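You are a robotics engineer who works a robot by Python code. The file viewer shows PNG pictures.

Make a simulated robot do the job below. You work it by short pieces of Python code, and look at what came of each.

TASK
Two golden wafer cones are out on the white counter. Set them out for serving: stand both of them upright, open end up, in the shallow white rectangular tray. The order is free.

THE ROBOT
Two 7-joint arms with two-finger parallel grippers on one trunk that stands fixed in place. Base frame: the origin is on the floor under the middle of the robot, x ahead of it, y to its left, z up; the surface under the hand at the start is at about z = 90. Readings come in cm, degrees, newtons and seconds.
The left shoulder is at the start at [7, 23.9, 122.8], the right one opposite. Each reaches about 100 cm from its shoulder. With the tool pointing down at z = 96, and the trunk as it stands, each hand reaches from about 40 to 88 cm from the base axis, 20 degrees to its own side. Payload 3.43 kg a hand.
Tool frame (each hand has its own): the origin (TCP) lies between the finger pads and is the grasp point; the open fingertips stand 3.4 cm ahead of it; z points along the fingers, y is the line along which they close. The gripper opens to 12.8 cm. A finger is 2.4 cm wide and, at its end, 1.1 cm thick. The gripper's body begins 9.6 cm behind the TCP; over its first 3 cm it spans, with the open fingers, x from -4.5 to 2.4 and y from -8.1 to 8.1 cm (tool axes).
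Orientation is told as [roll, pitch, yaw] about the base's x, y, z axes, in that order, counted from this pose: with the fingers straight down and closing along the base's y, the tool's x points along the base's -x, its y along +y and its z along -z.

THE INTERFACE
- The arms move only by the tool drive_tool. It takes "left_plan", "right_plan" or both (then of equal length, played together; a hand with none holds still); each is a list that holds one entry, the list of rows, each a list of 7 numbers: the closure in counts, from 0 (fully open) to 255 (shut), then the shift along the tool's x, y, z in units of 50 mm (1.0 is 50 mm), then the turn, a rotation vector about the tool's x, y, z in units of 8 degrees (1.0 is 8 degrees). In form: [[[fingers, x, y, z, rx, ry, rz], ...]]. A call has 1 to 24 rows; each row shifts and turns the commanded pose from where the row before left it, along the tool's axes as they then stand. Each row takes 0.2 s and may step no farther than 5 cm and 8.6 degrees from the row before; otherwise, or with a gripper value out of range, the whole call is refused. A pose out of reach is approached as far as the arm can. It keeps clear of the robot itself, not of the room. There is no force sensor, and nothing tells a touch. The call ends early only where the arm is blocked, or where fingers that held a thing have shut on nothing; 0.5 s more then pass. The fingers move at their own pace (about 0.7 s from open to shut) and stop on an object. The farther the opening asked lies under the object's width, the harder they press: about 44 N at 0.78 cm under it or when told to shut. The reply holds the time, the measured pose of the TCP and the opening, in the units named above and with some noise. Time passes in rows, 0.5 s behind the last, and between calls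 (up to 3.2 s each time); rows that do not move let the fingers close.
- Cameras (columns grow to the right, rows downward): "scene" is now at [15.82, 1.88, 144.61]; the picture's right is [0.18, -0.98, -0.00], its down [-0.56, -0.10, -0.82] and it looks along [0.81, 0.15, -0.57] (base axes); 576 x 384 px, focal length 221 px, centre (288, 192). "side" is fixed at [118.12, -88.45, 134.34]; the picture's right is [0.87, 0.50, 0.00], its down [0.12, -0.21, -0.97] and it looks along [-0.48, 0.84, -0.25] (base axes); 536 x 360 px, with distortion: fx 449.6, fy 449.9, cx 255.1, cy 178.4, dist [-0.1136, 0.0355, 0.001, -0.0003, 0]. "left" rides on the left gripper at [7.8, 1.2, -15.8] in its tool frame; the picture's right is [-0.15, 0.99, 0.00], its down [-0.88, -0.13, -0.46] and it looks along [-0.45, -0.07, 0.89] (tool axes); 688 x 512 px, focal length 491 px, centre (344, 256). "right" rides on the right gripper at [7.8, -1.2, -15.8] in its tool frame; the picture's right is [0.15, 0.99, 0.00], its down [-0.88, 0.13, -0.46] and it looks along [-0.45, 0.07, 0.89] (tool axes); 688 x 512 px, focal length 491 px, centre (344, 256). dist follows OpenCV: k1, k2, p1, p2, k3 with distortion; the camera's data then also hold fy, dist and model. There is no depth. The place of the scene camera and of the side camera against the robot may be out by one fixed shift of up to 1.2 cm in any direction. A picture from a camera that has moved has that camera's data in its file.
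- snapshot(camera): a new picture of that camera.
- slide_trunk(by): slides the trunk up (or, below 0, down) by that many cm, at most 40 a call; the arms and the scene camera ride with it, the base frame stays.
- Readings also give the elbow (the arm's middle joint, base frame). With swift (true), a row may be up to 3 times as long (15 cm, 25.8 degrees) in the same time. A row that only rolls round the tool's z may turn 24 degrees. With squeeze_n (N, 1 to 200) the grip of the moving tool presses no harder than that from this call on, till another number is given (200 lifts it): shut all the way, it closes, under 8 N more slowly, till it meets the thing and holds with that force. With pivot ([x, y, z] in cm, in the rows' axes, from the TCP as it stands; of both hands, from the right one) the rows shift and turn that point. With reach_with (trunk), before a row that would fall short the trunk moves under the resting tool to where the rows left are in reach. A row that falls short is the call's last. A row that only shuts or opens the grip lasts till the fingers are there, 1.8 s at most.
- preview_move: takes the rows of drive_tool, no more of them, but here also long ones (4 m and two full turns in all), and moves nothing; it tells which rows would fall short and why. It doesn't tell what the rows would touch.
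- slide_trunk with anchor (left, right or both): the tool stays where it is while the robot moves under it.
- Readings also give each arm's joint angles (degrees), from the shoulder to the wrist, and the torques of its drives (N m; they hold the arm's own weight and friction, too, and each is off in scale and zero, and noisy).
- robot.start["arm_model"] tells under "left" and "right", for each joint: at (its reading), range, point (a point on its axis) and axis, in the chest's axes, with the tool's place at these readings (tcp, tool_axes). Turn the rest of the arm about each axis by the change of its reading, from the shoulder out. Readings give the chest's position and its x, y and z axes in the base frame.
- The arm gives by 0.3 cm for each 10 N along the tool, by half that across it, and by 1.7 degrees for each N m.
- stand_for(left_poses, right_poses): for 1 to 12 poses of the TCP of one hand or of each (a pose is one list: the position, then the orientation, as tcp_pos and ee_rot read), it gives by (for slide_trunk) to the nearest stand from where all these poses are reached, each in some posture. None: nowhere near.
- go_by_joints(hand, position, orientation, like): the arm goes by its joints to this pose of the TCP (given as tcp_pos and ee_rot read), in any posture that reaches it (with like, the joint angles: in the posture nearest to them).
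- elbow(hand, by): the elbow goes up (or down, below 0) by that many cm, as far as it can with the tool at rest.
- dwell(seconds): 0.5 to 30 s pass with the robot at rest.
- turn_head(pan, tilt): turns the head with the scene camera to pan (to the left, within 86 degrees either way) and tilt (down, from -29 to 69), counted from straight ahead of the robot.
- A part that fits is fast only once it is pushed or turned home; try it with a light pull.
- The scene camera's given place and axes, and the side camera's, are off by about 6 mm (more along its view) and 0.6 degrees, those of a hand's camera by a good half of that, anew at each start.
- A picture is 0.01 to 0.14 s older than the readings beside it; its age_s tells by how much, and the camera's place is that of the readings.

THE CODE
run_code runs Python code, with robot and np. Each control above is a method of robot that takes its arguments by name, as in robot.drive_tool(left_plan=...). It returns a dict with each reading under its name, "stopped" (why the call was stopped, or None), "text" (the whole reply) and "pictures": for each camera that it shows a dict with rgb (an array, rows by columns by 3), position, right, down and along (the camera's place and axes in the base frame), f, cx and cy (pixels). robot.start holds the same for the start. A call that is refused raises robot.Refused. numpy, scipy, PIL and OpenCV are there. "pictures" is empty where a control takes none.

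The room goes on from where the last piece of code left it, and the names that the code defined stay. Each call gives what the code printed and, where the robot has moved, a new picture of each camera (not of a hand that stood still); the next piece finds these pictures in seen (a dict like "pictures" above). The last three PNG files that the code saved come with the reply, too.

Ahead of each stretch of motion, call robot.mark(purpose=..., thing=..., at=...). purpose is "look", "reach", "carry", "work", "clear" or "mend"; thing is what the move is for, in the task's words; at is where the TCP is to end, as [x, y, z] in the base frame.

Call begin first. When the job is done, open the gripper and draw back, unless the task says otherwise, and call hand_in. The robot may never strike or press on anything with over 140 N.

Request:
begin()

```text
The code runs in /workdir/runs/start0.
clock: 0.0
left_tcp_pos: [59.76, 26.39, 113.03]
left_ee_rot: [0.0, 0.0, 0.0]
left_gripper_width: 12.76
left_joint angles: [86.7, 42.5, -62.4, 101.4, 92.5, -115.3, 58.8]
left_joint torques: [26.88, 2.25, 9.12, -1.21, -0.42, 0.06, 0.01]
left_elbow: [40.77, 50.5, 122.55]
right_tcp_pos: [69.41, -20.39, 112.15]
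right_ee_rot: [0.0, 0.1, -0.1]
right_gripper_width: 12.82
right_joint angles: [99.7, 31.2, -85.8, 79.7, -83.5, 100.4, -130.6]
right_joint torques: [30.18, 0.69, 7.66, -0.26, 0.31, -0.08, -0.07]
right_elbow: [44.71, -43.25, 129.38]
trunk travel left (down, up): [-70.9, 23.1]
chest position: [0.58, -0.05, 122.83]
chest axes: [[1.0, -0.0002, -0.0047], [0.0002, 1.0, -0.0003], [0.0047, 0.0003, 1.0]]
head pan, tilt: [10.3, 34.6]
at 0 s; pictures: scene, right, left, side
```

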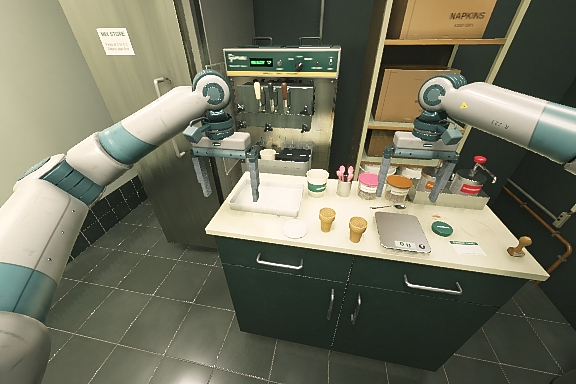

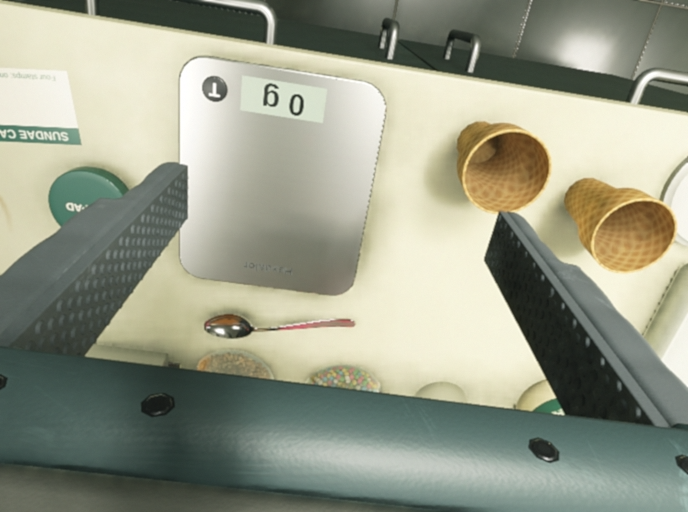

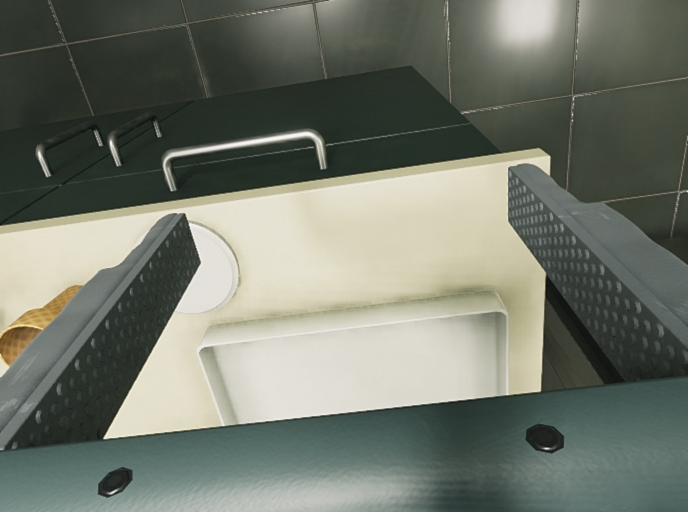

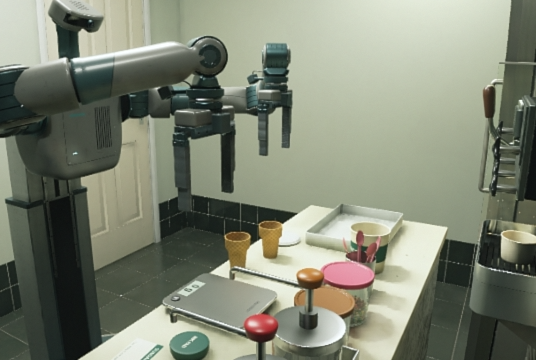

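```python
from PIL import Image
import cv2
S=robot.start
print(S.keys())
for k,p in S['pictures'].items():
    print(k,{a:b for a,b in p.items() if a!='rgb'})
def crop(p,x0,y0,x1,y1,s,name):
    im=Image.fromarray(np.asarray(p['rgb']).astype('uint8')).crop((x0,y0,x1,y1)).resize(((x1-x0)*s,(y1-y0)*s),Image.LANCZOS)
    im.save(name)
P0=S['pictures']
crop(P0['scene'],200,140,440,280,5,'a.png')
crop(P0['side'],200,180,440,320,5,'b.png')
crop(P0['right'],420,90,688,300,4,'c.png')
print(S['arm_model'])
```

```text
dict_keys(['stopped', 'text', 'clock', 'left_tcp_pos', 'left_ee_rot', 'left_gripper_width', 'left_joint angles', 'left_joint torques', 'left_elbow', 'right_tcp_pos', 'right_ee_rot', 'right_gripper_width', 'right_joint angles', 'right_joint torques', 'right_elbow', 'trunk travel left (down, up)', 'chest position', 'chest axes', 'head pan, tilt', 'pictures', 'arm_model'])
scene {'position': array([ 15.82,   1.88, 144.61]), 'right': array([ 1.782e-01, -9.840e-01, -5.000e-04]), 'down': array([-0.5622, -0.1014, -0.8207]), 'along': array([ 0.8076,  0.1466, -0.5713]), 'f': 220.7, 'cx': 288.0, 'cy': 192.0, 'age_s': 0.037}
right {'position': array([ 61.49, -21.42, 127.99]), 'right': array([-1.462e-01,  9.893e-01, -4.000e-04]), 'down': array([0.8814, 0.1304, 0.4541]), 'along': array([ 0.4493,  0.0661, -0.8909]), 'f': 490.9, 'cx': 344.0, 'cy': 256.0, 'age_s': 0.053}
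left {'position': array([ 51.99,  27.59, 128.95]), 'right': array([1.468e-01, 9.891e-01, 9.000e-04]), 'down': array([ 0.8807, -0.1312,  0.4551]), 'along': array([ 0.4502, -0.066 , -0.8905]), 'f': 490.9, 'cx': 344.0, 'cy': 256.0, 'age_s': 0.035}
side {'position': array([118.12, -88.45, 134.34]), 'right': array([0.8688, 0.4952, 0.    ]), 'down': array([ 0.122 , -0.214 , -0.9692]), 'along': array([-0.4799,  0.842 , -0.2463]), 'f': 449.6, 'cx': 255.1, 'cy': 178.4, 'fy': 449.9, 'dist': array([-0.1136,  0.0355,  0.001 , -0.0003,  0.    ]), 'model': 'radial', 'age_s': 0.03}
{'left': {'at': [86.69, 42.47, -62.36, 101.38, 92.54, -115.27, 58.81], 'range': [[-66.0, 170.0], [-23.0, 147.0], [-147.0, 147.0], [2.0, 144.0], [-164.0, 164.0], [-115.0, 115.0], [-172.0, 172.0]], 'point': [[6.42, 16.29, 0.07], [6.42, 23.91, 0.07], [15.89, 32.58, -0.43], [40.01, 50.7, -0.18], [47.76, 44.1, 4.61], [58.39, 26.39, 14.46], [58.44, 26.39, 8.96]], 'axis': [[0.0, -1.0, -0.0003], [0.0531, -0.0003, 0.9986], [-0.7365, -0.6753, 0.0389], [0.2659, -0.342, -0.9013], [-0.4644, 0.7739, -0.4306], [-0.8557, -0.5174, -0.007], [-0.0082, -0.0001, 1.0]], 'slides': [False, False, False, False, False, False, False], 'tcp': [58.59, 26.39, -9.14], 'tool_axes': [[-1.0, 0.0005, -0.0082], [0.0005, 1.0, 0.0001], [0.0082, 0.0001, -1.0]]}, 'right': {'at': [99.72, 31.23, -85.77, 79.69, -83.53, 100.43, -130.58], 'range': [[-66.0, 170.0], [-23.0, 147.0], [-147.0, 147.0], [2.0, 144.0], [-164.0, 164.0], [-115.0, 115.0], [-172.0, 172.0]], 'point': [[6.42, -16.37, 0.06], [6.42, -23.98, 0.06], [17.25, -30.65, 1.96], [44.12, -43.41, 6.94], [53.42, -37.54, 9.33], [68.04, -20.45, 13.6], [68.09, -20.45, 8.1]], 'axis': [[0.0, -1.0, -0.0003], [0.1735, 0.0003, -0.9848], [0.8422, -0.5185, 0.1482], [-0.2107, -0.0634, 0.9755], [0.639, 0.7462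, 0.1865], [-0.7588, 0.6513, -0.006], [0.0081, 0.0003, -1.0]], 'slides': [False, False, False, False, False, False, False], 'tcp': [68.24, -20.45, -10.0], 'tool_axes': [[-1.0, 0.001, -0.0081], [0.001, 1.0, 0.0003], [0.0081, 0.0003, -1.0]]}}
at 0 s; pictures: a.png, b.png, c.png
```

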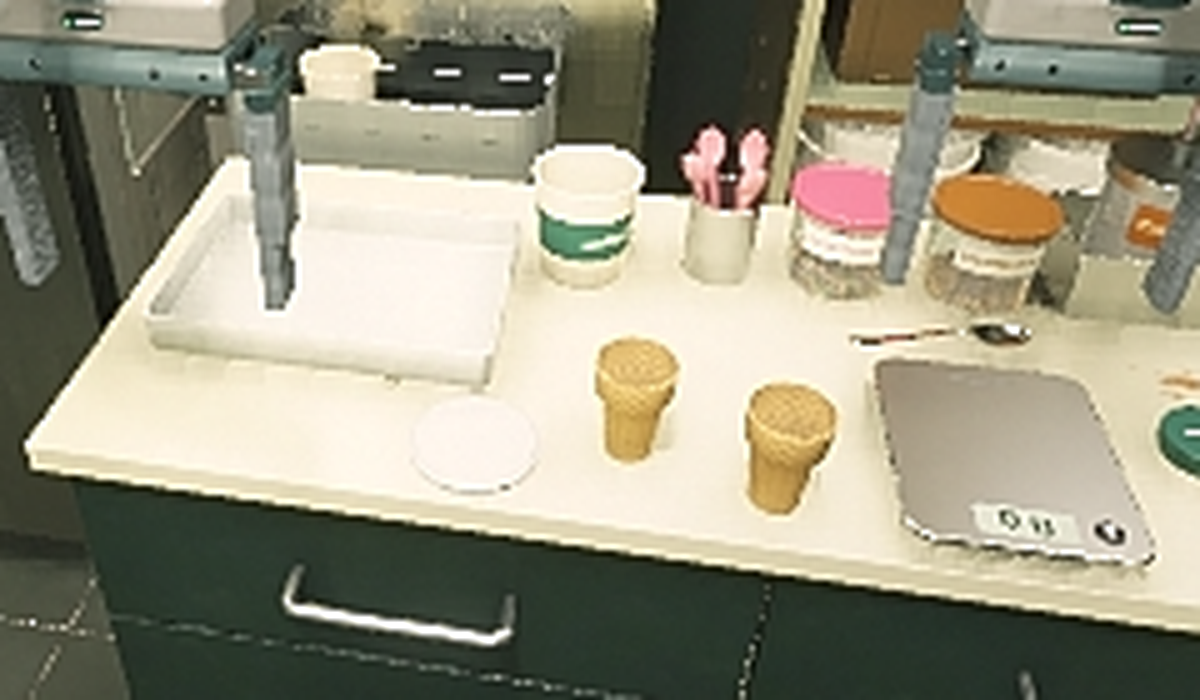

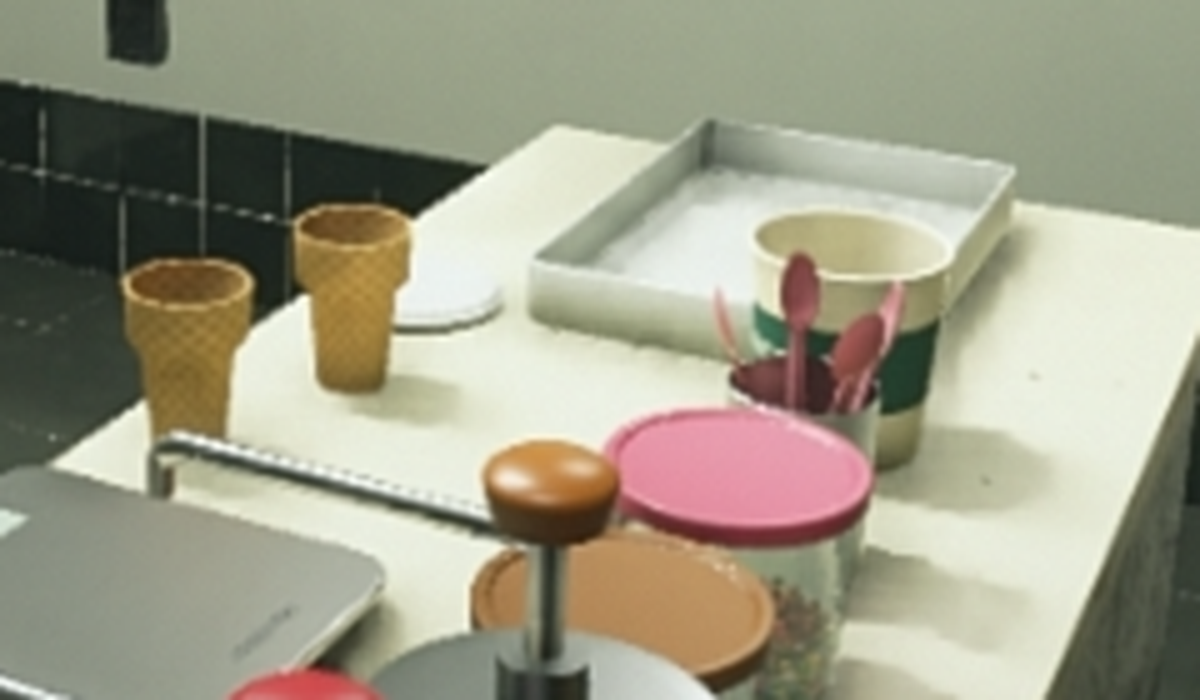

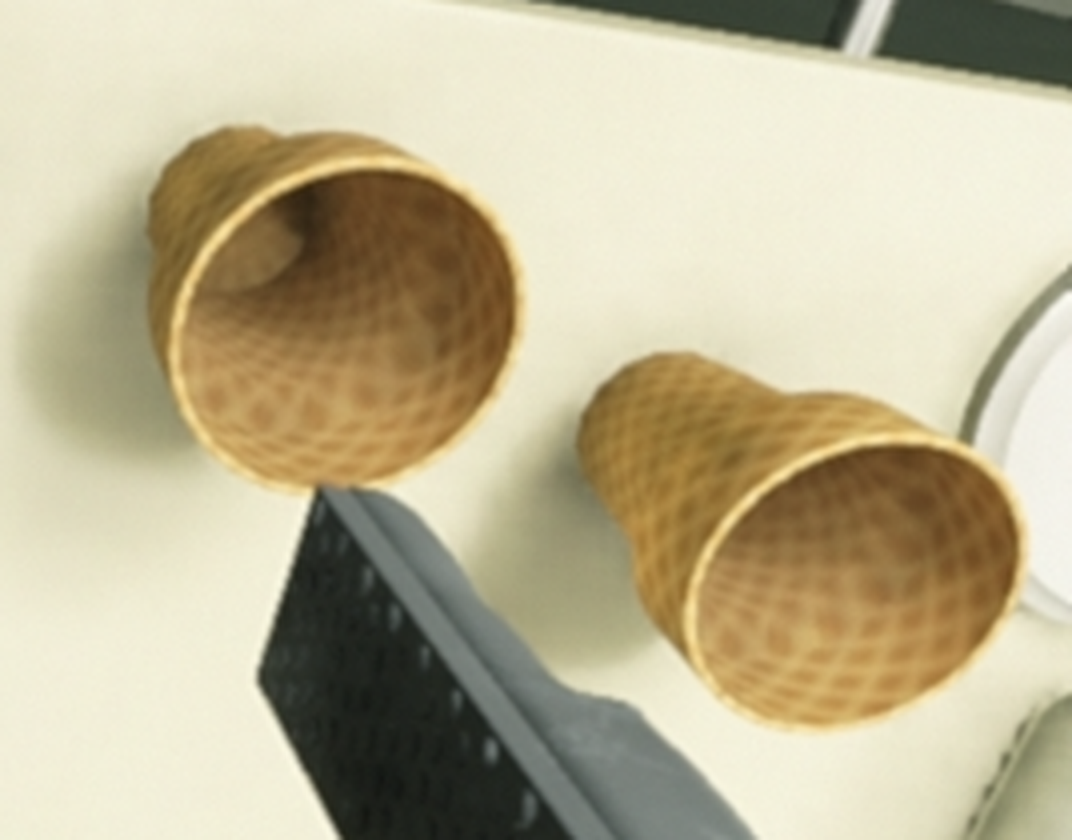

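```python
def ray(p,u,v):
    if 'dist' in p:
        K=np.array([[p['f'],0,p['cx']],[0,p['fy'],p['cy']],[0,0,1]])
        x,y=cv2.undistortPoints(np.array([[[u,v]]],float),K,np.array(p['dist']))[0,0]
    else:
        x=(u-p['cx'])/p['f'];y=(v-p['cy'])/p['f']
    d=np.array(p['along'])+x*np.array(p['right'])+y*np.array(p['down'])
    return np.array(p['position']),d/np.linalg.norm(d)
def onz(p,u,v,z):
    o,d=ray(p,u,v);return o+d*(z-o[2])/d[2]
def tri(*rs):
    A=np.zeros((3,3));b=np.zeros(3)
    for o,d in rs:
        M=np.eye(3)-np.outer(d,d);A+=M;b+=M@o
    X=np.linalg.solve(A,b)
    return X.round(2),[round(np.linalg.norm(np.cross(X-o,d)),2) for o,d in rs]
def proj(p,X):
    X=np.atleast_2d(X)-p['position']
    x=X@p['right']/(X@p['along']);y=X@p['down']/(X@p['along'])
    if 'dist' in p:
        k1,k2,p1,p2,k3=p['dist'];r2=x*x+y*y;c=1+k1*r2+k2*r2*r2
        x,y=x*c+2*p1*x*y+p2*(r2+2*x*x),y*c+p1*(r2+2*y*y)+2*p2*x*y
    return np.c_[p['cx']+p['f']*x,p['cy']+p.get('fy',p['f'])*y]
sc=lambda u,v:ray(P0['scene'],200+u/5,140+v/5)
sd=lambda u,v:ray(P0['side'],200+u/5,180+v/5)
rt=lambda u,v:ray(P0['right'],420+u/4,90+v/4)
lf=lambda u,v:ray(P0['left'],u,v)
print('A rim',tri(sc(792,410),sd(188,281),rt(347,325)))
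print('B rim',tri(sc(638,362),sd(353,224),rt(857,582)))
print('A bot',tri(sc(775,495),rt(235,212)))
print('B bot',tri(sc(627,446),sd(351,378),rt(665,430)))
print('tray near right top',tri(sc(490,358),sd(530,262),lf(197,349)))
print('tray near left top',tri(sc(147,318),sd(708,120),lf(506,310)))
print('tray far left top',tri(sc(233,194),sd(1015,165)))
print('counter corner',tri(sc(27,447),sd(555,124),lf(550,156)))
for z in (97,97.5,98,98.5):
    for pts in ([(172,340),(524,300),(370,156),(310,492)],[(686,630),(1026,550),(900,433),(815,730)]):
        X=np.array([onz(P0['right'],420+u/4,90+v/4,z) for u,v in pts])
        A=np.c_[2*X[:,:2],np.ones(4)];s=np.linalg.lstsq(A,(X[:,:2]**2).sum(1),rcond=None)[0]
        print(z,s[:2].round(2),2*np.sqrt(s[2]+s[0]**2+s[1]**2))
for n,(u,v) in dict(nr=(490,358),nl=(147,318),fl=(233,194),fr=(520,215)).items():
    print(n,onz(P0['scene'],200+u/5,140+v/5,93.3))
print('cup',tri(sc(588,168),sd(851,245)))
crop(P0['left'],160,200,560,450,3,'a.png')
```

```text
A rim (array([ 69.21, -10.26,  98.12]), [np.float64(0.22), np.float64(0.24), np.float64(0.28)])
B rim (array([72.2 , -0.7 , 98.23]), [np.float64(0.24), np.float64(0.21), np.float64(0.33)])
A bot (array([ 68.92, -10.33,  91.42]), [np.float64(0.24), np.float64(0.24)])
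B bot (array([72.27, -0.65, 90.57]), [np.float64(0.31), np.float64(0.32), np.float64(0.49)])
tray near right top (array([77.1 ,  9.85, 93.27]), [np.float64(0.56), np.float64(0.33), np.float64(0.65)])
tray near left top (array([77.04, 36.82, 93.38]), [np.float64(1.19), np.float64(0.24), np.float64(1.14)])
tray far left top (array([95.33, 35.16, 93.74]), [np.float64(0.47), np.float64(0.47)])
counter corner (array([65.23, 41.25, 90.18]), [np.float64(1.12), np.float64(0.15), np.float64(1.11)])
97 [69.54 -9.52] 5.665749862155455
97 [72.69  0.56] 5.687778762475984
97.5 [69.41 -9.71] 5.574337311941222
97.5 [72.51  0.2 ] 5.59601079276917
98 [69.28 -9.9 ] 5.482924761729993
98 [72.33 -0.15] 5.504242823059151
98.5 [ 69.15 -10.09] 5.391512211519319
98.5 [72.15 -0.51] 5.412474853352402
nr [76.81033478  9.28803609 93.3       ]
nl [76.85504633 35.50243965 93.3       ]
fl [95.20414967 35.02218456 93.3       ]
fr [96.28047174  9.45421043 93.3       ]
cup (array([94.51,  3.94, 99.54]), [np.float64(0.01), np.float64(0.01)])
at 0 s; pictures: a.png
```

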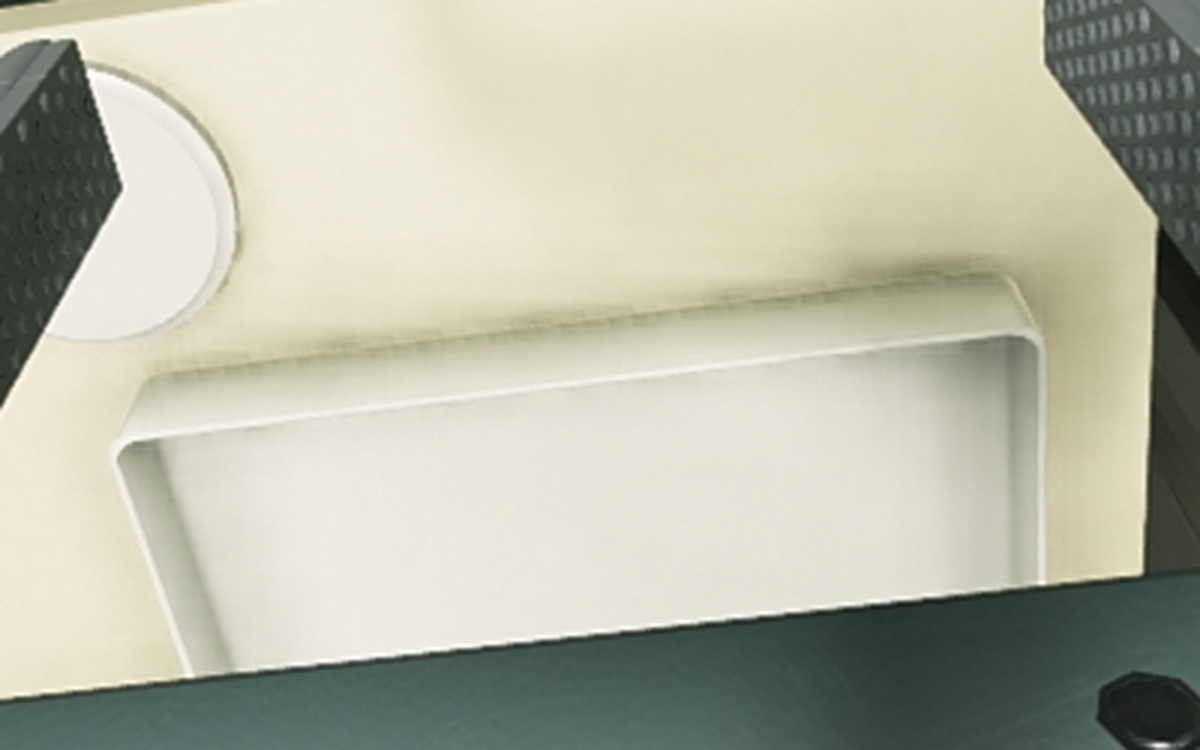

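```python
from scipy.spatial.transform import Rotation as Rot, Slerp
R0=np.diag([-1.,1,-1])
def Rm(rpy): return Rot.from_euler('xyz',rpy,degrees=True).as_matrix()@R0
def cnt(w): return float(np.clip(255*(1-w/12.8),0,255))
def bez(ctrl,n=400):
    c=np.array(ctrl,float);t=np.linspace(0,1,n)[:,None,None]
    P=np.repeat(c[None],n,0)
    while P.shape[1]>1: P=(1-t)*P[:,:-1]+t*P[:,1:]
    return P[:,0]
def mkrows(ctrl,r0,r1,g0,g1,n,rot_end=1.0,gspan=(0,1),show=False):
    C=bez(ctrl);L=np.r_[0,np.cumsum(np.linalg.norm(np.diff(C,axis=0),axis=1))]
    t=np.linspace(0,1,n+1);s=(1-np.cos(np.pi*t))/2
    Ps=np.c_[[np.interp(s*L[-1],L,C[:,i]) for i in range(3)]].T
    Rs=Slerp([0,1],Rot.from_matrix([Rm(r0),Rm(r1)]))(np.clip(s/rot_end,0,1)).as_matrix()
    rows=[]
    for i in range(n):
        d=Rs[i].T@(Ps[i+1]-Ps[i])/5
        w=Rot.from_matrix(Rs[i].T@Rs[i+1]).as_rotvec(degrees=True)/8
        a=np.clip((t[i+1]-gspan[0])/(gspan[1]-gspan[0]),0,1)
        rows.append([float(g0+(g1-g0)*a)]+[float(x) for x in d]+[float(x) for x in w])
    if show: print(Ps.round(1))
    return rows
for pit in (0,-10,-15,-20):
    o=[0,pit,20]
    print(pit,robot.stand_for(left_poses=[[72.25,-0.4,97]+o,[69.2,-10.1,97]+o,[85,28.5,97.3]+o,[85,17,97.3]+o,[85,28.5,106]+o]))
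ORI=[0,-15,20]
ax=Rm(ORI)[:,2];print(ax)
B=np.array([72.25,-0.4,97.0]);A=np.array([69.2,-10.1,97.0])
pre=B-8*ax
p0=np.array(S['left_tcp_pos'])
rows=mkrows([p0,pre-7*ax,pre],S['left_ee_rot'],ORI,0,cnt(8.6),13,rot_end=.9,gspan=(0,.7),show=True)
print(robot.preview_move(left_plan=[rows])['text'])
```

```text
0 {'stopped': None, 'text': 'by: None', 'by': None, 'pictures': {}}
-10 {'stopped': None, 'text': 'by: None', 'by': None, 'pictures': {}}
-15 {'stopped': None, 'text': 'by: None', 'by': None, 'pictures': {}}
-20 {'stopped': None, 'text': 'by: 0.0', 'by': 0.0, 'pictures': {}}
[ 0.24321035  0.08852133 -0.96592583]
[[ 59.8  26.4 113. ]
 [ 59.9  25.9 113. ]
 [ 60.3  24.6 112.9]
 [ 61.   22.5 112.8]
 [ 61.9  19.8 112.6]
 [ 62.9  16.5 112.2]
 [ 64.1  13.  111.8]
 [ 65.4   9.4 111.1]
 [ 66.6   5.9 110.3]
 [ 67.8   2.9 109.3]
 [ 68.9   0.6 107.9]
 [ 69.7  -0.8 106.4]
 [ 70.2  -1.1 105.2]
 [ 70.3  -1.1 104.7]]
every row is in reach
at 0 s; pictures: scene, side
```

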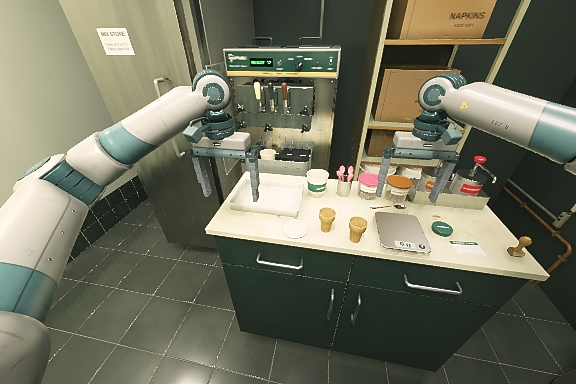

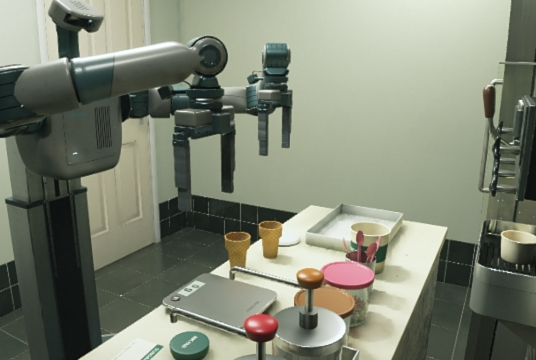

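```python
for pit in (0,-10,-15,-20,-25):
    o=[0,pit,20]
    print('L',pit,[robot.stand_for(left_poses=[p+o])['by'] for p in ([72.25,-0.4,97],[69.2,-10.1,97],[85,28.5,97.3],[85,17,97.3],[85,28.5,106])])
for pit in (-20,-25,-30,-35,-40,-45):
    o=[0,pit,27]
    print('R',pit,[robot.stand_for(right_poses=[p+o])['by'] for p in ([69.2,-10.1,97],[83,15.5,97.3],[84,16.5,97.3],[85,17,97.3],[85,17,105])])
```

```text
L 0 [0.0, None, None, None, None]
L -10 [0.0, 20.0, None, None, None]
L -15 [0.0, 10.0, 0.0, 0.0, 0.0]
L -20 [0.0, 0.0, 0.0, 0.0, 0.0]
L -25 [0.0, 0.0, 0.0, 0.0, 0.0]
R -20 [0.0, None, None, None, None]
R -25 [0.0, None, None, None, None]
R -30 [0.0, None, None, None, None]
R -35 [0.0, 0.0, None, None, None]
R -40 [0.0, 0.0, 0.0, None, 0.0]
R -45 [0.0, 0.0, 0.0, 0.0, 0.0]
at 0 s; pictures: scene, side
```

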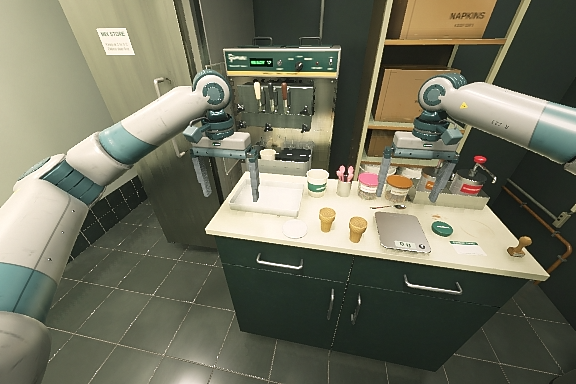

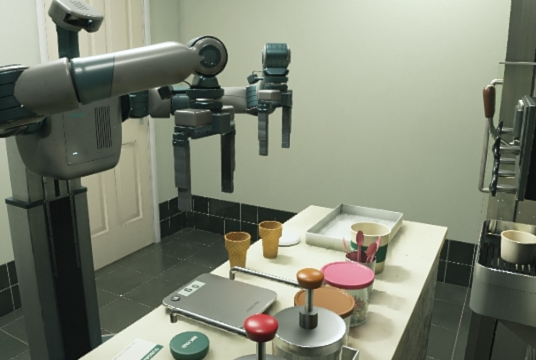

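```python
crop(P0['side'],160,90,310,220,6,'a.png')
OL=[0,-25,5]
ax=Rm(OL)[:,2]
pre=B-8*ax
rows1=mkrows([p0,pre-7*ax,pre],S['left_ee_rot'],OL,0,cnt(8.0),12,rot_end=.9,gspan=(0,.7),show=True)
r2=mkrows([pre,B],OL,OL,cnt(8),cnt(8),3)
TB=np.array([84.5,29,97.3])
r3=mkrows([B,B+[0,0,10],TB+[0,0,10],TB],OL,OL,cnt(8),cnt(8),9)
print(robot.preview_move(left_plan=[rows1+r2+r3])['text'])
print(np.abs(np.array(rows1)).max(0))
```

```text
[[ 59.8  26.4 113. ]
 [ 59.9  25.9 113. ]
 [ 60.2  24.4 112.8]
 [ 60.8  21.9 112.6]
 [ 61.5  18.8 112.2]
 [ 62.5  15.2 111.7]
 [ 63.5  11.3 111. ]
 [ 64.6   7.5 110.1]
 [ 65.8   4.1 109. ]
 [ 66.9   1.4 107.6]
 [ 67.9  -0.2 106. ]
 [ 68.7  -0.7 104.7]
 [ 68.9  -0.7 104.3]]
every row is in reach
[9.56250000e+01 1.52464004e-01 7.78407997e-01 3.56495853e-01
 1.96060164e-02 4.49051603e-01 8.84370250e-02]
at 0 s; pictures: scene, side, a.png
```

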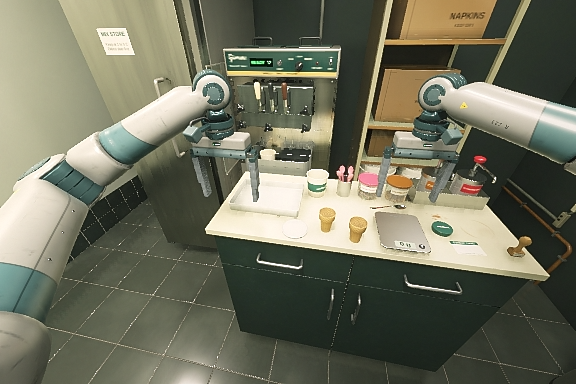

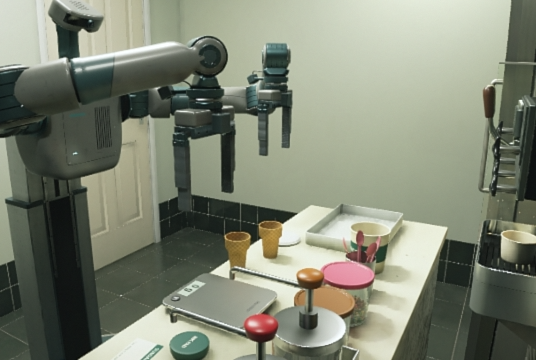

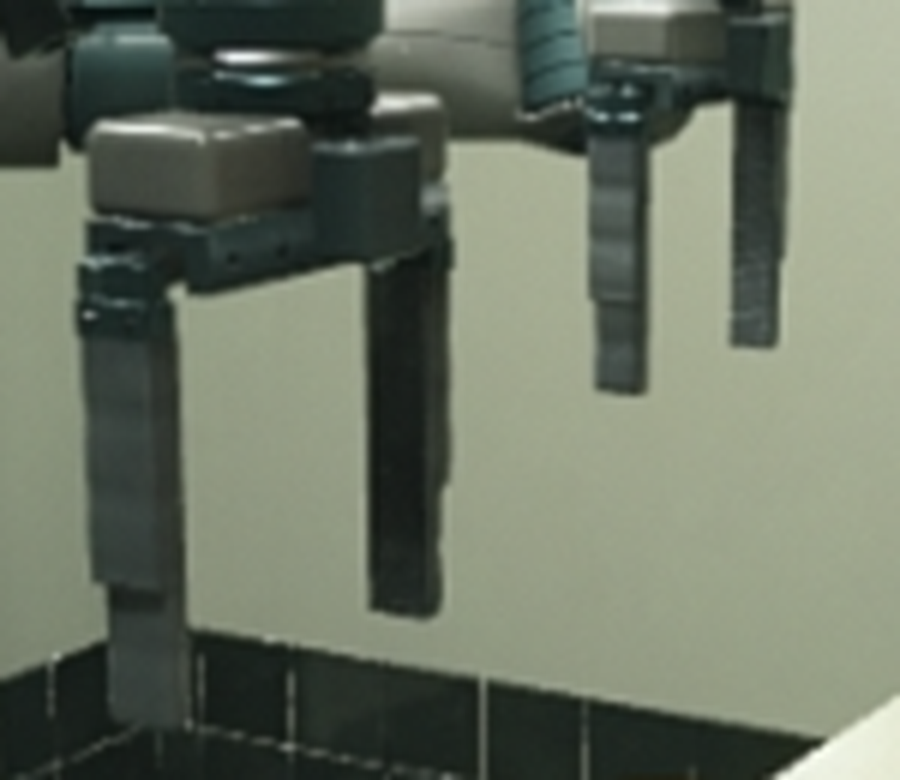

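```python
robot.mark(purpose="reach",thing="left golden wafer cone",at=[float(x) for x in B])
r=robot.drive_tool(left_plan=[rows1])
print(r['text'])
```

```text
clock: 3.6
left_tcp_pos: [68.85, -0.68, 104.53]
left_ee_rot: [0.2, -24.7, 5.1]
left_gripper_width: 7.93
left_joint angles: [90.9, 13.9, -86.0, 94.0, 66.2, -91.8, 84.0]
left_joint torques: [31.5, 0.97, 10.74, -1.16, -0.88, -0.11, 0.07]
left_elbow: [49.44, 31.23, 123.98]
right_tcp_pos: [69.35, -20.45, 112.08]
right_ee_rot: [0.0, 0.1, -0.1]
right_gripper_width: 12.82
right_joint angles: [99.7, 31.2, -85.7, 79.6, -83.5, 100.6, -130.6]
right_joint torques: [30.24, -0.31, 8.08, -0.34, 0.31, -0.12, -0.09]
right_elbow: [44.87, -43.57, 129.36]
left joints allow a turn about the tool's z of: [260.0, -100.0]
trunk travel left (down, up): [-70.9, 23.1]
chest position: [0.65, -0.07, 122.76]
chest axes: [[1.0, 0.0, -0.0049], [0.0, 1.0, 0.0007], [0.0049, -0.0007, 1.0]]
head pan, tilt: [10.3, 34.6]
at 4 s; pictures: scene, left, side
```

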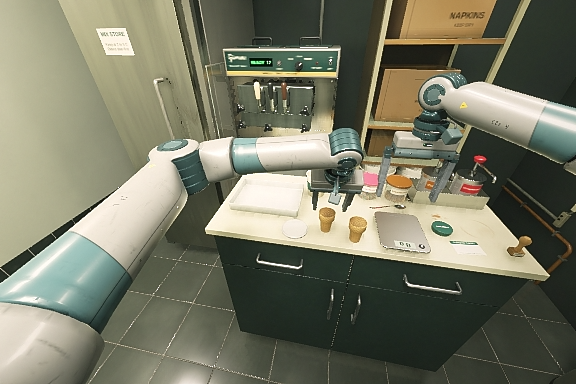

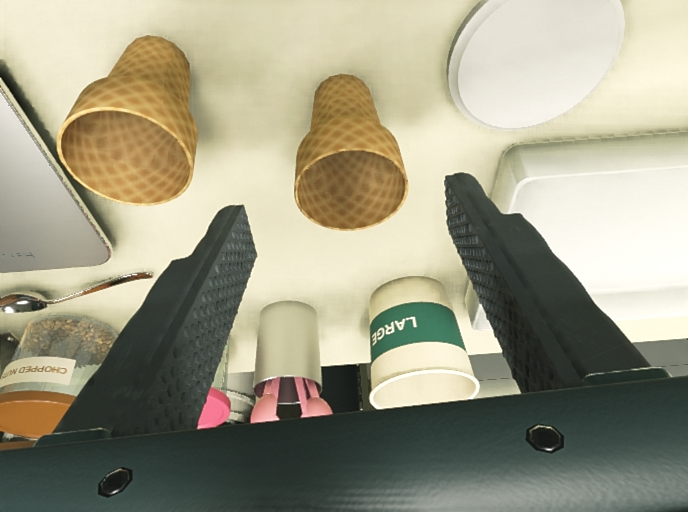

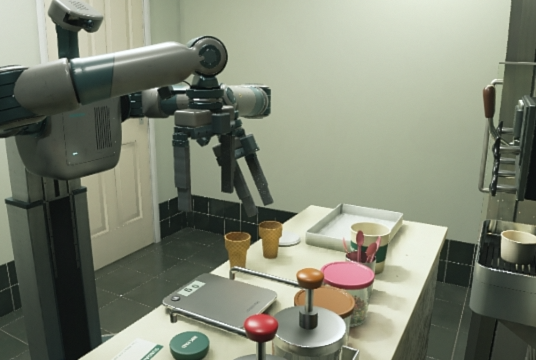

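```python
P1=dict(seen)
L=P1['left']
def overlay(p,circles,pts,box,s,name):
    x0,y0,x1,y1=box
    im=np.array(Image.fromarray(np.asarray(p['rgb']).astype('uint8')).crop(box).resize(((x1-x0)*s,(y1-y0)*s),Image.LANCZOS))
    th=np.linspace(0,2*np.pi,60)
    for c,rad in circles:
        X=np.array(c)+rad*np.c_[np.cos(th),np.sin(th),0*th]
        for u,v in proj(p,X): cv2.circle(im,(int((u-x0)*s),int((v-y0)*s)),1,(0,0,255),-1)
    for X in pts:
        u,v=proj(p,X)[0];cv2.circle(im,(int((u-x0)*s),int((v-y0)*s)),3,(255,0,0),-1)
    Image.fromarray(im).save(name)
def tips(r,h):
    R=Rm(r[h+'_ee_rot']);w=r[h+'_gripper_width']/2
    return [np.array(r[h+'_tcp_pos'])+R@np.array([x,y,3.4]) for x in(-1.2,1.2) for y in(-w,w)]
overlay(L,[((72.25,-.4,98.2),2.73),((72.25,-.4,90.2),1.6),((69.2,-10.1,98.2),2.73),((69.2,-10.1,90.2),1.6)],tips(r,'left'),(200,50,500,290),4,'a.png')
overlay(L,[((69.2,-10.1,98.2),2.73),((69.2,-10.1,90.2),1.6)],[],(30,10,250,230),4,'b.png')
print({a:b for a,b in L.items() if a!='rgb'})
```

```text
{'position': array([ 54.96,  -0.59, 115.66]), 'right': array([0.0439, 0.9971, 0.0627]), 'down': array([ 0.6177, -0.0764,  0.7827]), 'along': array([ 0.7852,  0.0044, -0.6192]), 'f': 490.9, 'cx': 344.0, 'cy': 256.0, 'age_s': 0.027}
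at 4 s; pictures: a.png, b.png
```

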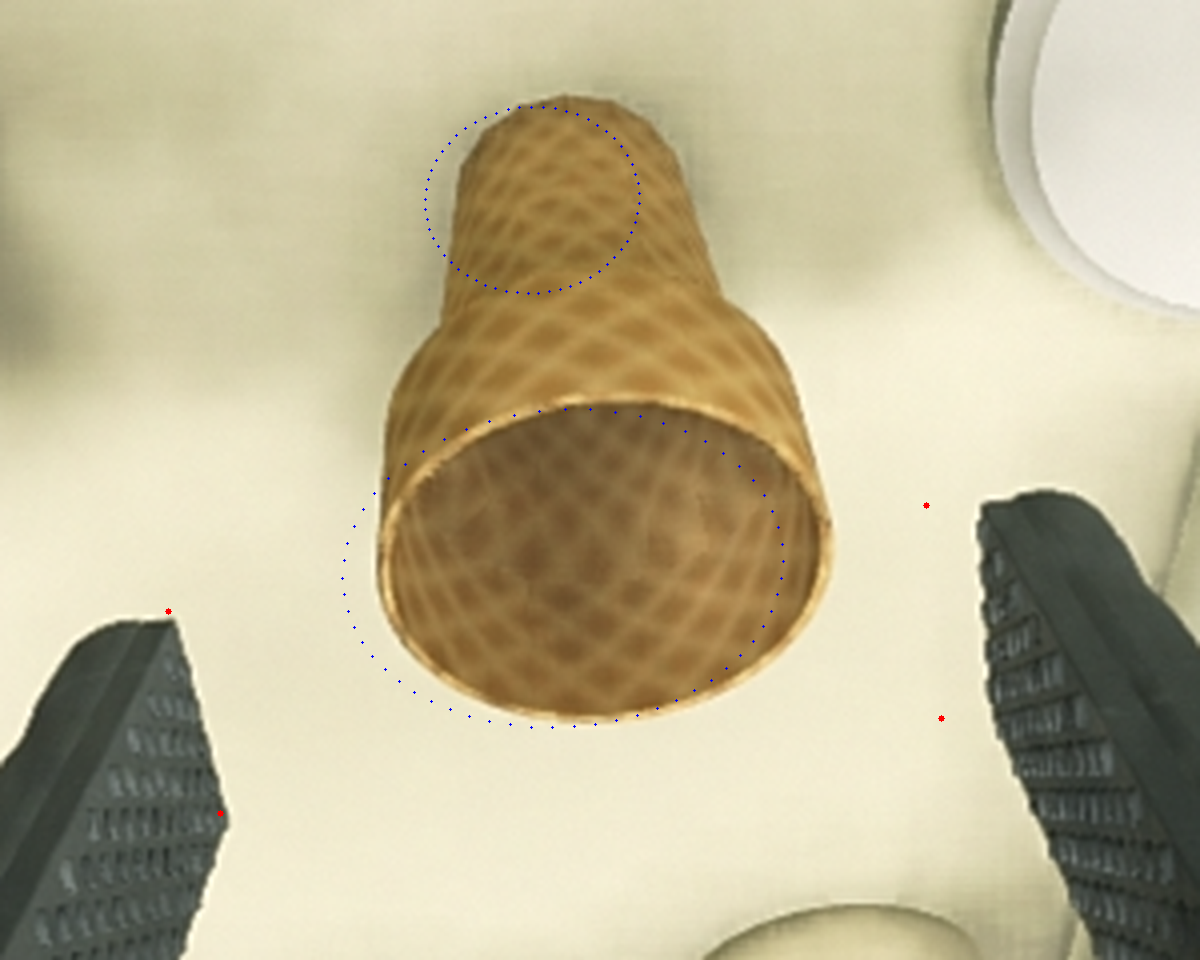

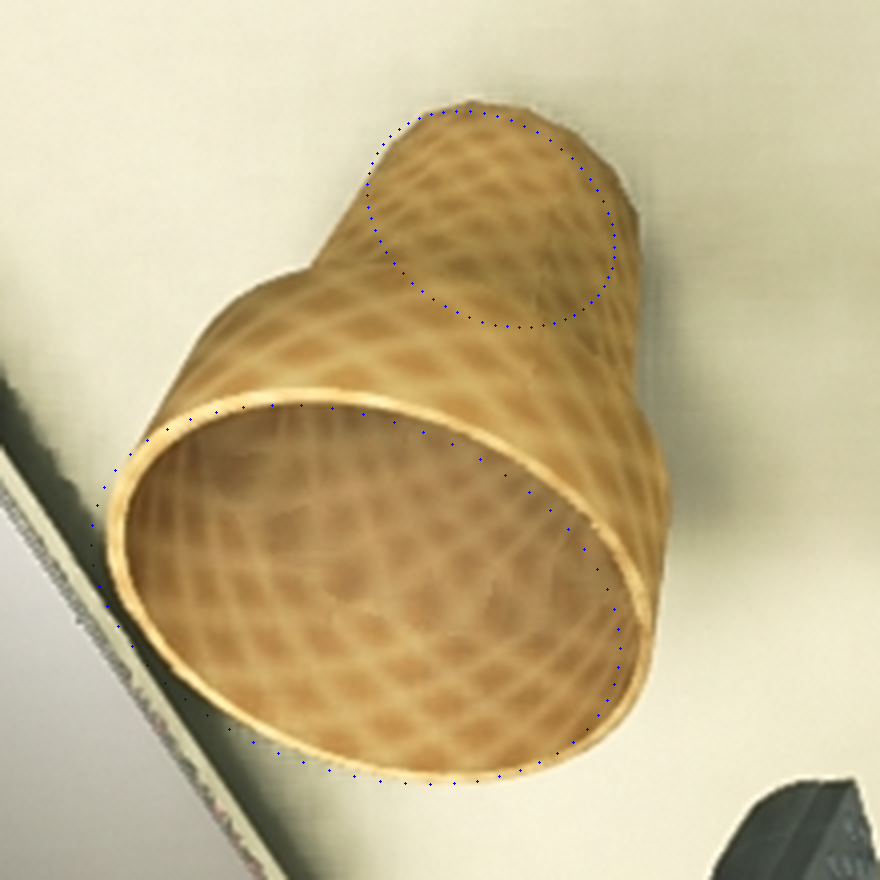

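```python
from scipy.optimize import least_squares
def circ(p,uv,z):
    X=np.array([onz(p,u,v,z) for u,v in uv])
    s=np.linalg.lstsq(np.c_[2*X[:,:2],np.ones(len(X))],(X[:,:2]**2).sum(1),rcond=None)[0]
    return s[:2].round(2),round(2*np.sqrt(s[2]+s[0]**2+s[1]**2),2)
uvB=np.array([(377,570),(833,545),(620,393),(590,724),(450,440),(770,441),(440,682),(770,657)])/4+[200,50]
uvA=np.array([(107,540),(655,635),(310,388),(450,783),(160,428),(540,460),(200,697),(600,738)])/4+[30,10]
for z in (97.6,97.8,98,98.2,98.4): print(z,circ(L,uvB,z),circ(L,uvA,z))
print('start tips pred left',proj(P0['left'],np.array(tips(S,'left'))).round(1))
print('start tips pred right',proj(P0['right'],np.array(tips(S,'right'))).round(1))
overlay(P0['left'],[],tips(S,'left'),(150,140,560,290),3,'a.png')
overlay(P0['right'],[],tips(S,'right'),(150,140,560,290),3,'b.png')
crop(L,450,100,688,350,4,'c.png')
```

```text
97.6 (array([72.72,  0.11]), np.float64(5.81)) (array([ 69.59, -10.12]), np.float64(5.86))
97.8 (array([72.53,  0.1 ]), np.float64(5.75)) (array([ 69.43, -10.01]), np.float64(5.79))
98 (array([72.33,  0.09]), np.float64(5.68)) (array([69.27, -9.91]), np.float64(5.73))
98.2 (array([72.13,  0.08]), np.float64(5.62)) (array([69.11, -9.8 ]), np.float64(5.66))
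98.4 (array([71.94,  0.08]), np.float64(5.55)) (array([68.95, -9.69]), np.float64(5.6))
start tips pred left [[204.1 258.3]
 [494.9 219.1]
 [188.4 208.2]
 [494.4 164.7]]
start tips pred right [[187.7 222.7]
 [480.2 262.2]
 [187.9 168.5]
 [495.8 212.3]]
at 4 s; pictures: a.png, b.png, c.png
```

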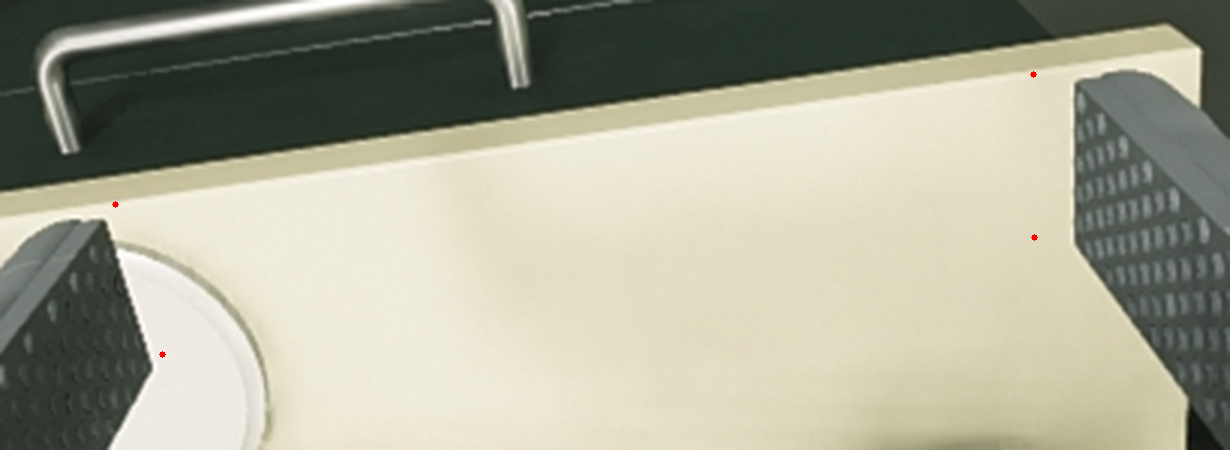

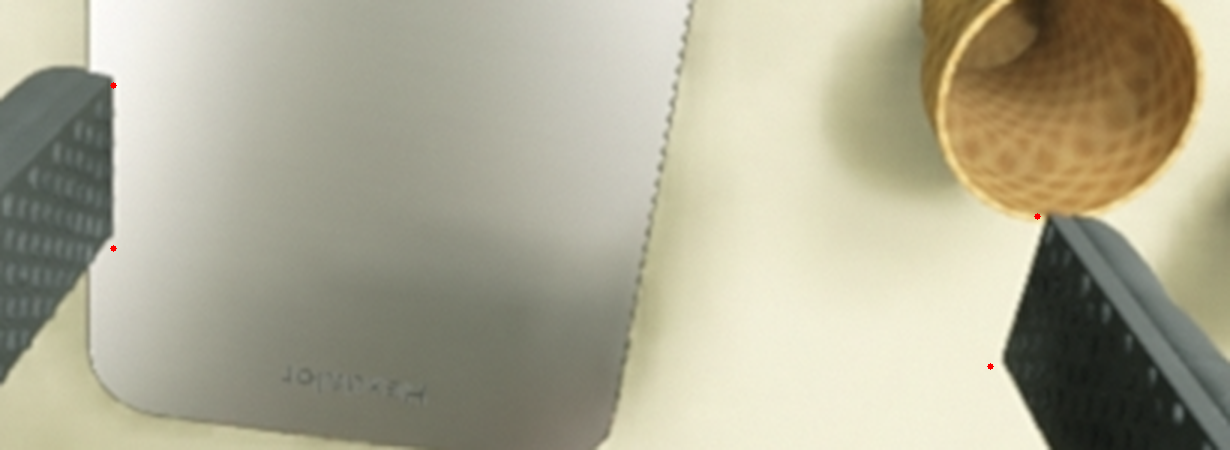

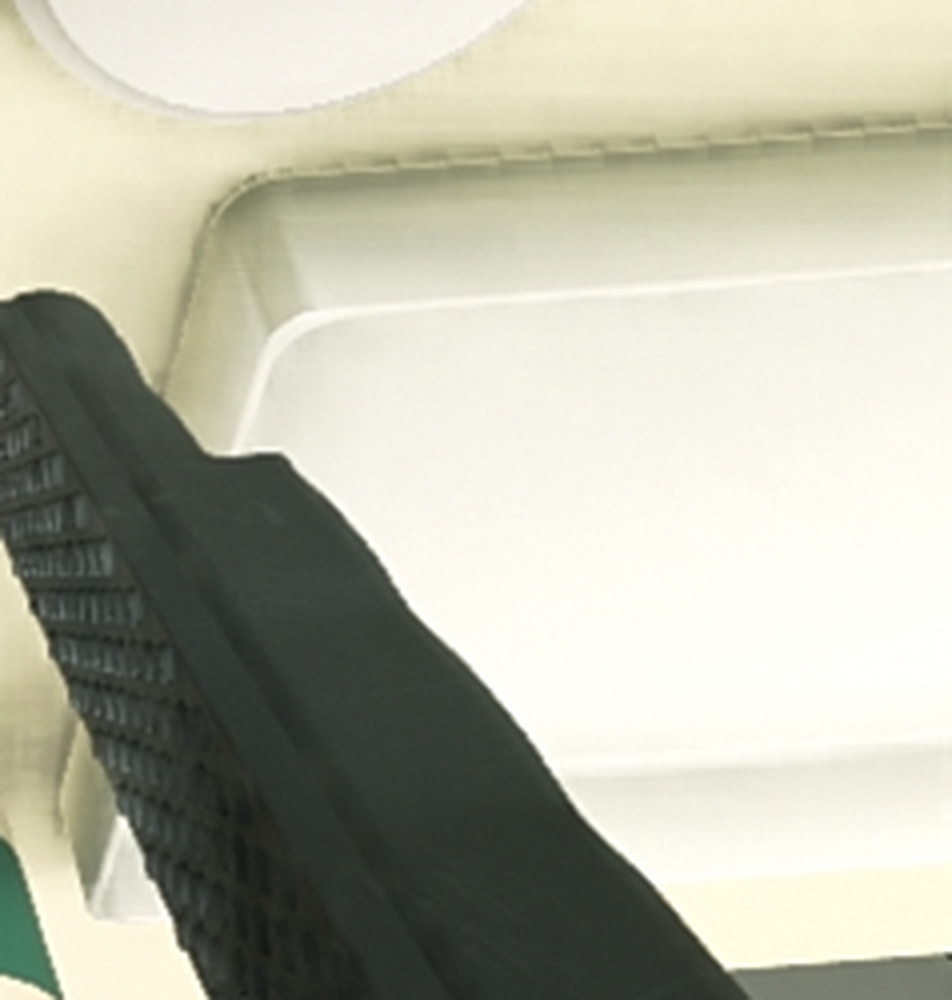

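```python
B=np.array([72.3,-0.15,97.4])
p=np.array(r['left_tcp_pos'])
robot.mark(purpose="reach",thing="left golden wafer cone",at=[float(x) for x in B])
rows=mkrows([p,B],r['left_ee_rot'],OL,cnt(8),cnt(8),6)
r=robot.drive_tool(left_plan=[rows])
def brief(r,h): print(r['stopped'],r['clock'],r[h+'_tcp_pos'],r[h+'_ee_rot'],r[h+'_gripper_width'],r[h+'_joint angles'],r[h+'_joint torques'],r['chest position'])
brief(r,'left')
```

```text
None 5.2 [72.04, -0.02, 97.27] [0.2, -25.1, 4.6] 7.93 [85.8, 13.3, -89.7, 87.7, 61.0, -84.7, 80.4] [30.29, 1.47, 8.83, -0.55, -0.99, 0.1, 0.07] [0.61, -0.15, 122.63]
at 5 s; pictures: scene, left, side
```

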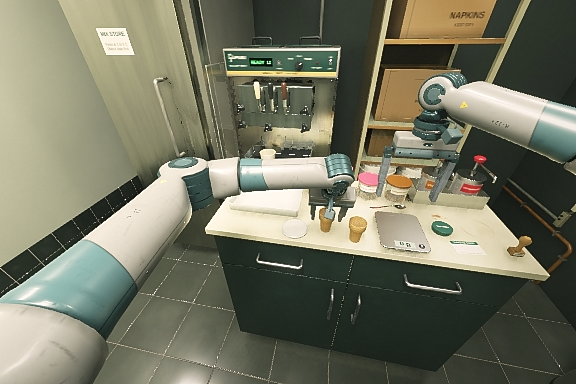

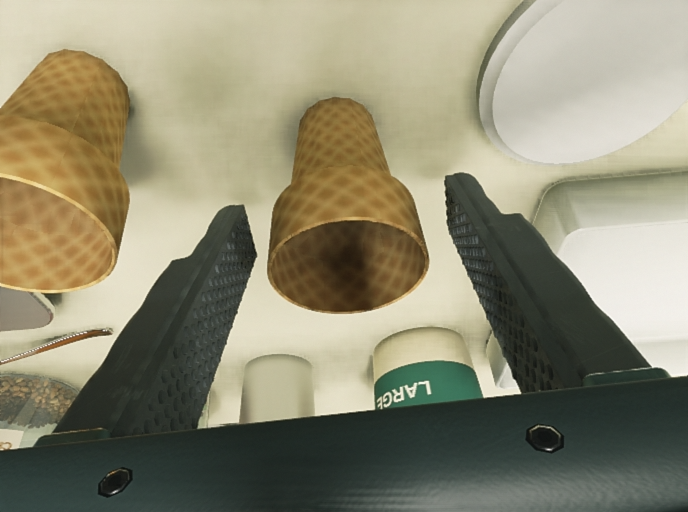

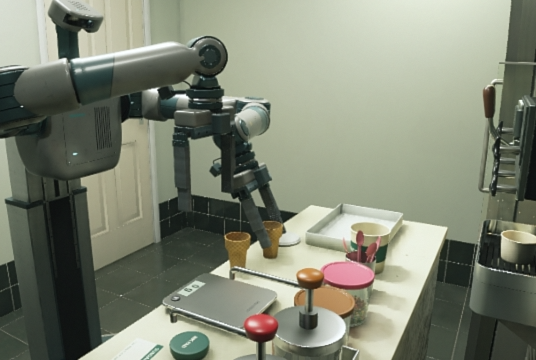

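```python
P2=dict(seen);L2=P2['left']
uv=[(267,268),(429,259),(352,216),(343,313)]
for z in (97.8,98,98.2,98.4): print(z,circ(L2,uv,z),circ(L,uvB,z))
overlay(L2,[((72.25,.1,98.05),2.8),((72.25,.1,90.05),1.65)],tips(r,'left'),(200,80,500,330),4,'a.png')
crop(P2['side'],210,180,330,280,8,'b.png')
```

```text
97.8 (array([ 7.272e+01, -7.000e-02]), np.float64(5.82)) (array([72.53,  0.1 ]), np.float64(5.75))
98 (array([ 7.245e+01, -7.000e-02]), np.float64(5.71)) (array([72.33,  0.09]), np.float64(5.68))
98.2 (array([ 7.217e+01, -7.000e-02]), np.float64(5.6)) (array([72.13,  0.08]), np.float64(5.62))
98.4 (array([71.9 , -0.08]), np.float64(5.49)) (array([71.94,  0.08]), np.float64(5.55))
at 5 s; pictures: a.png, b.png
```

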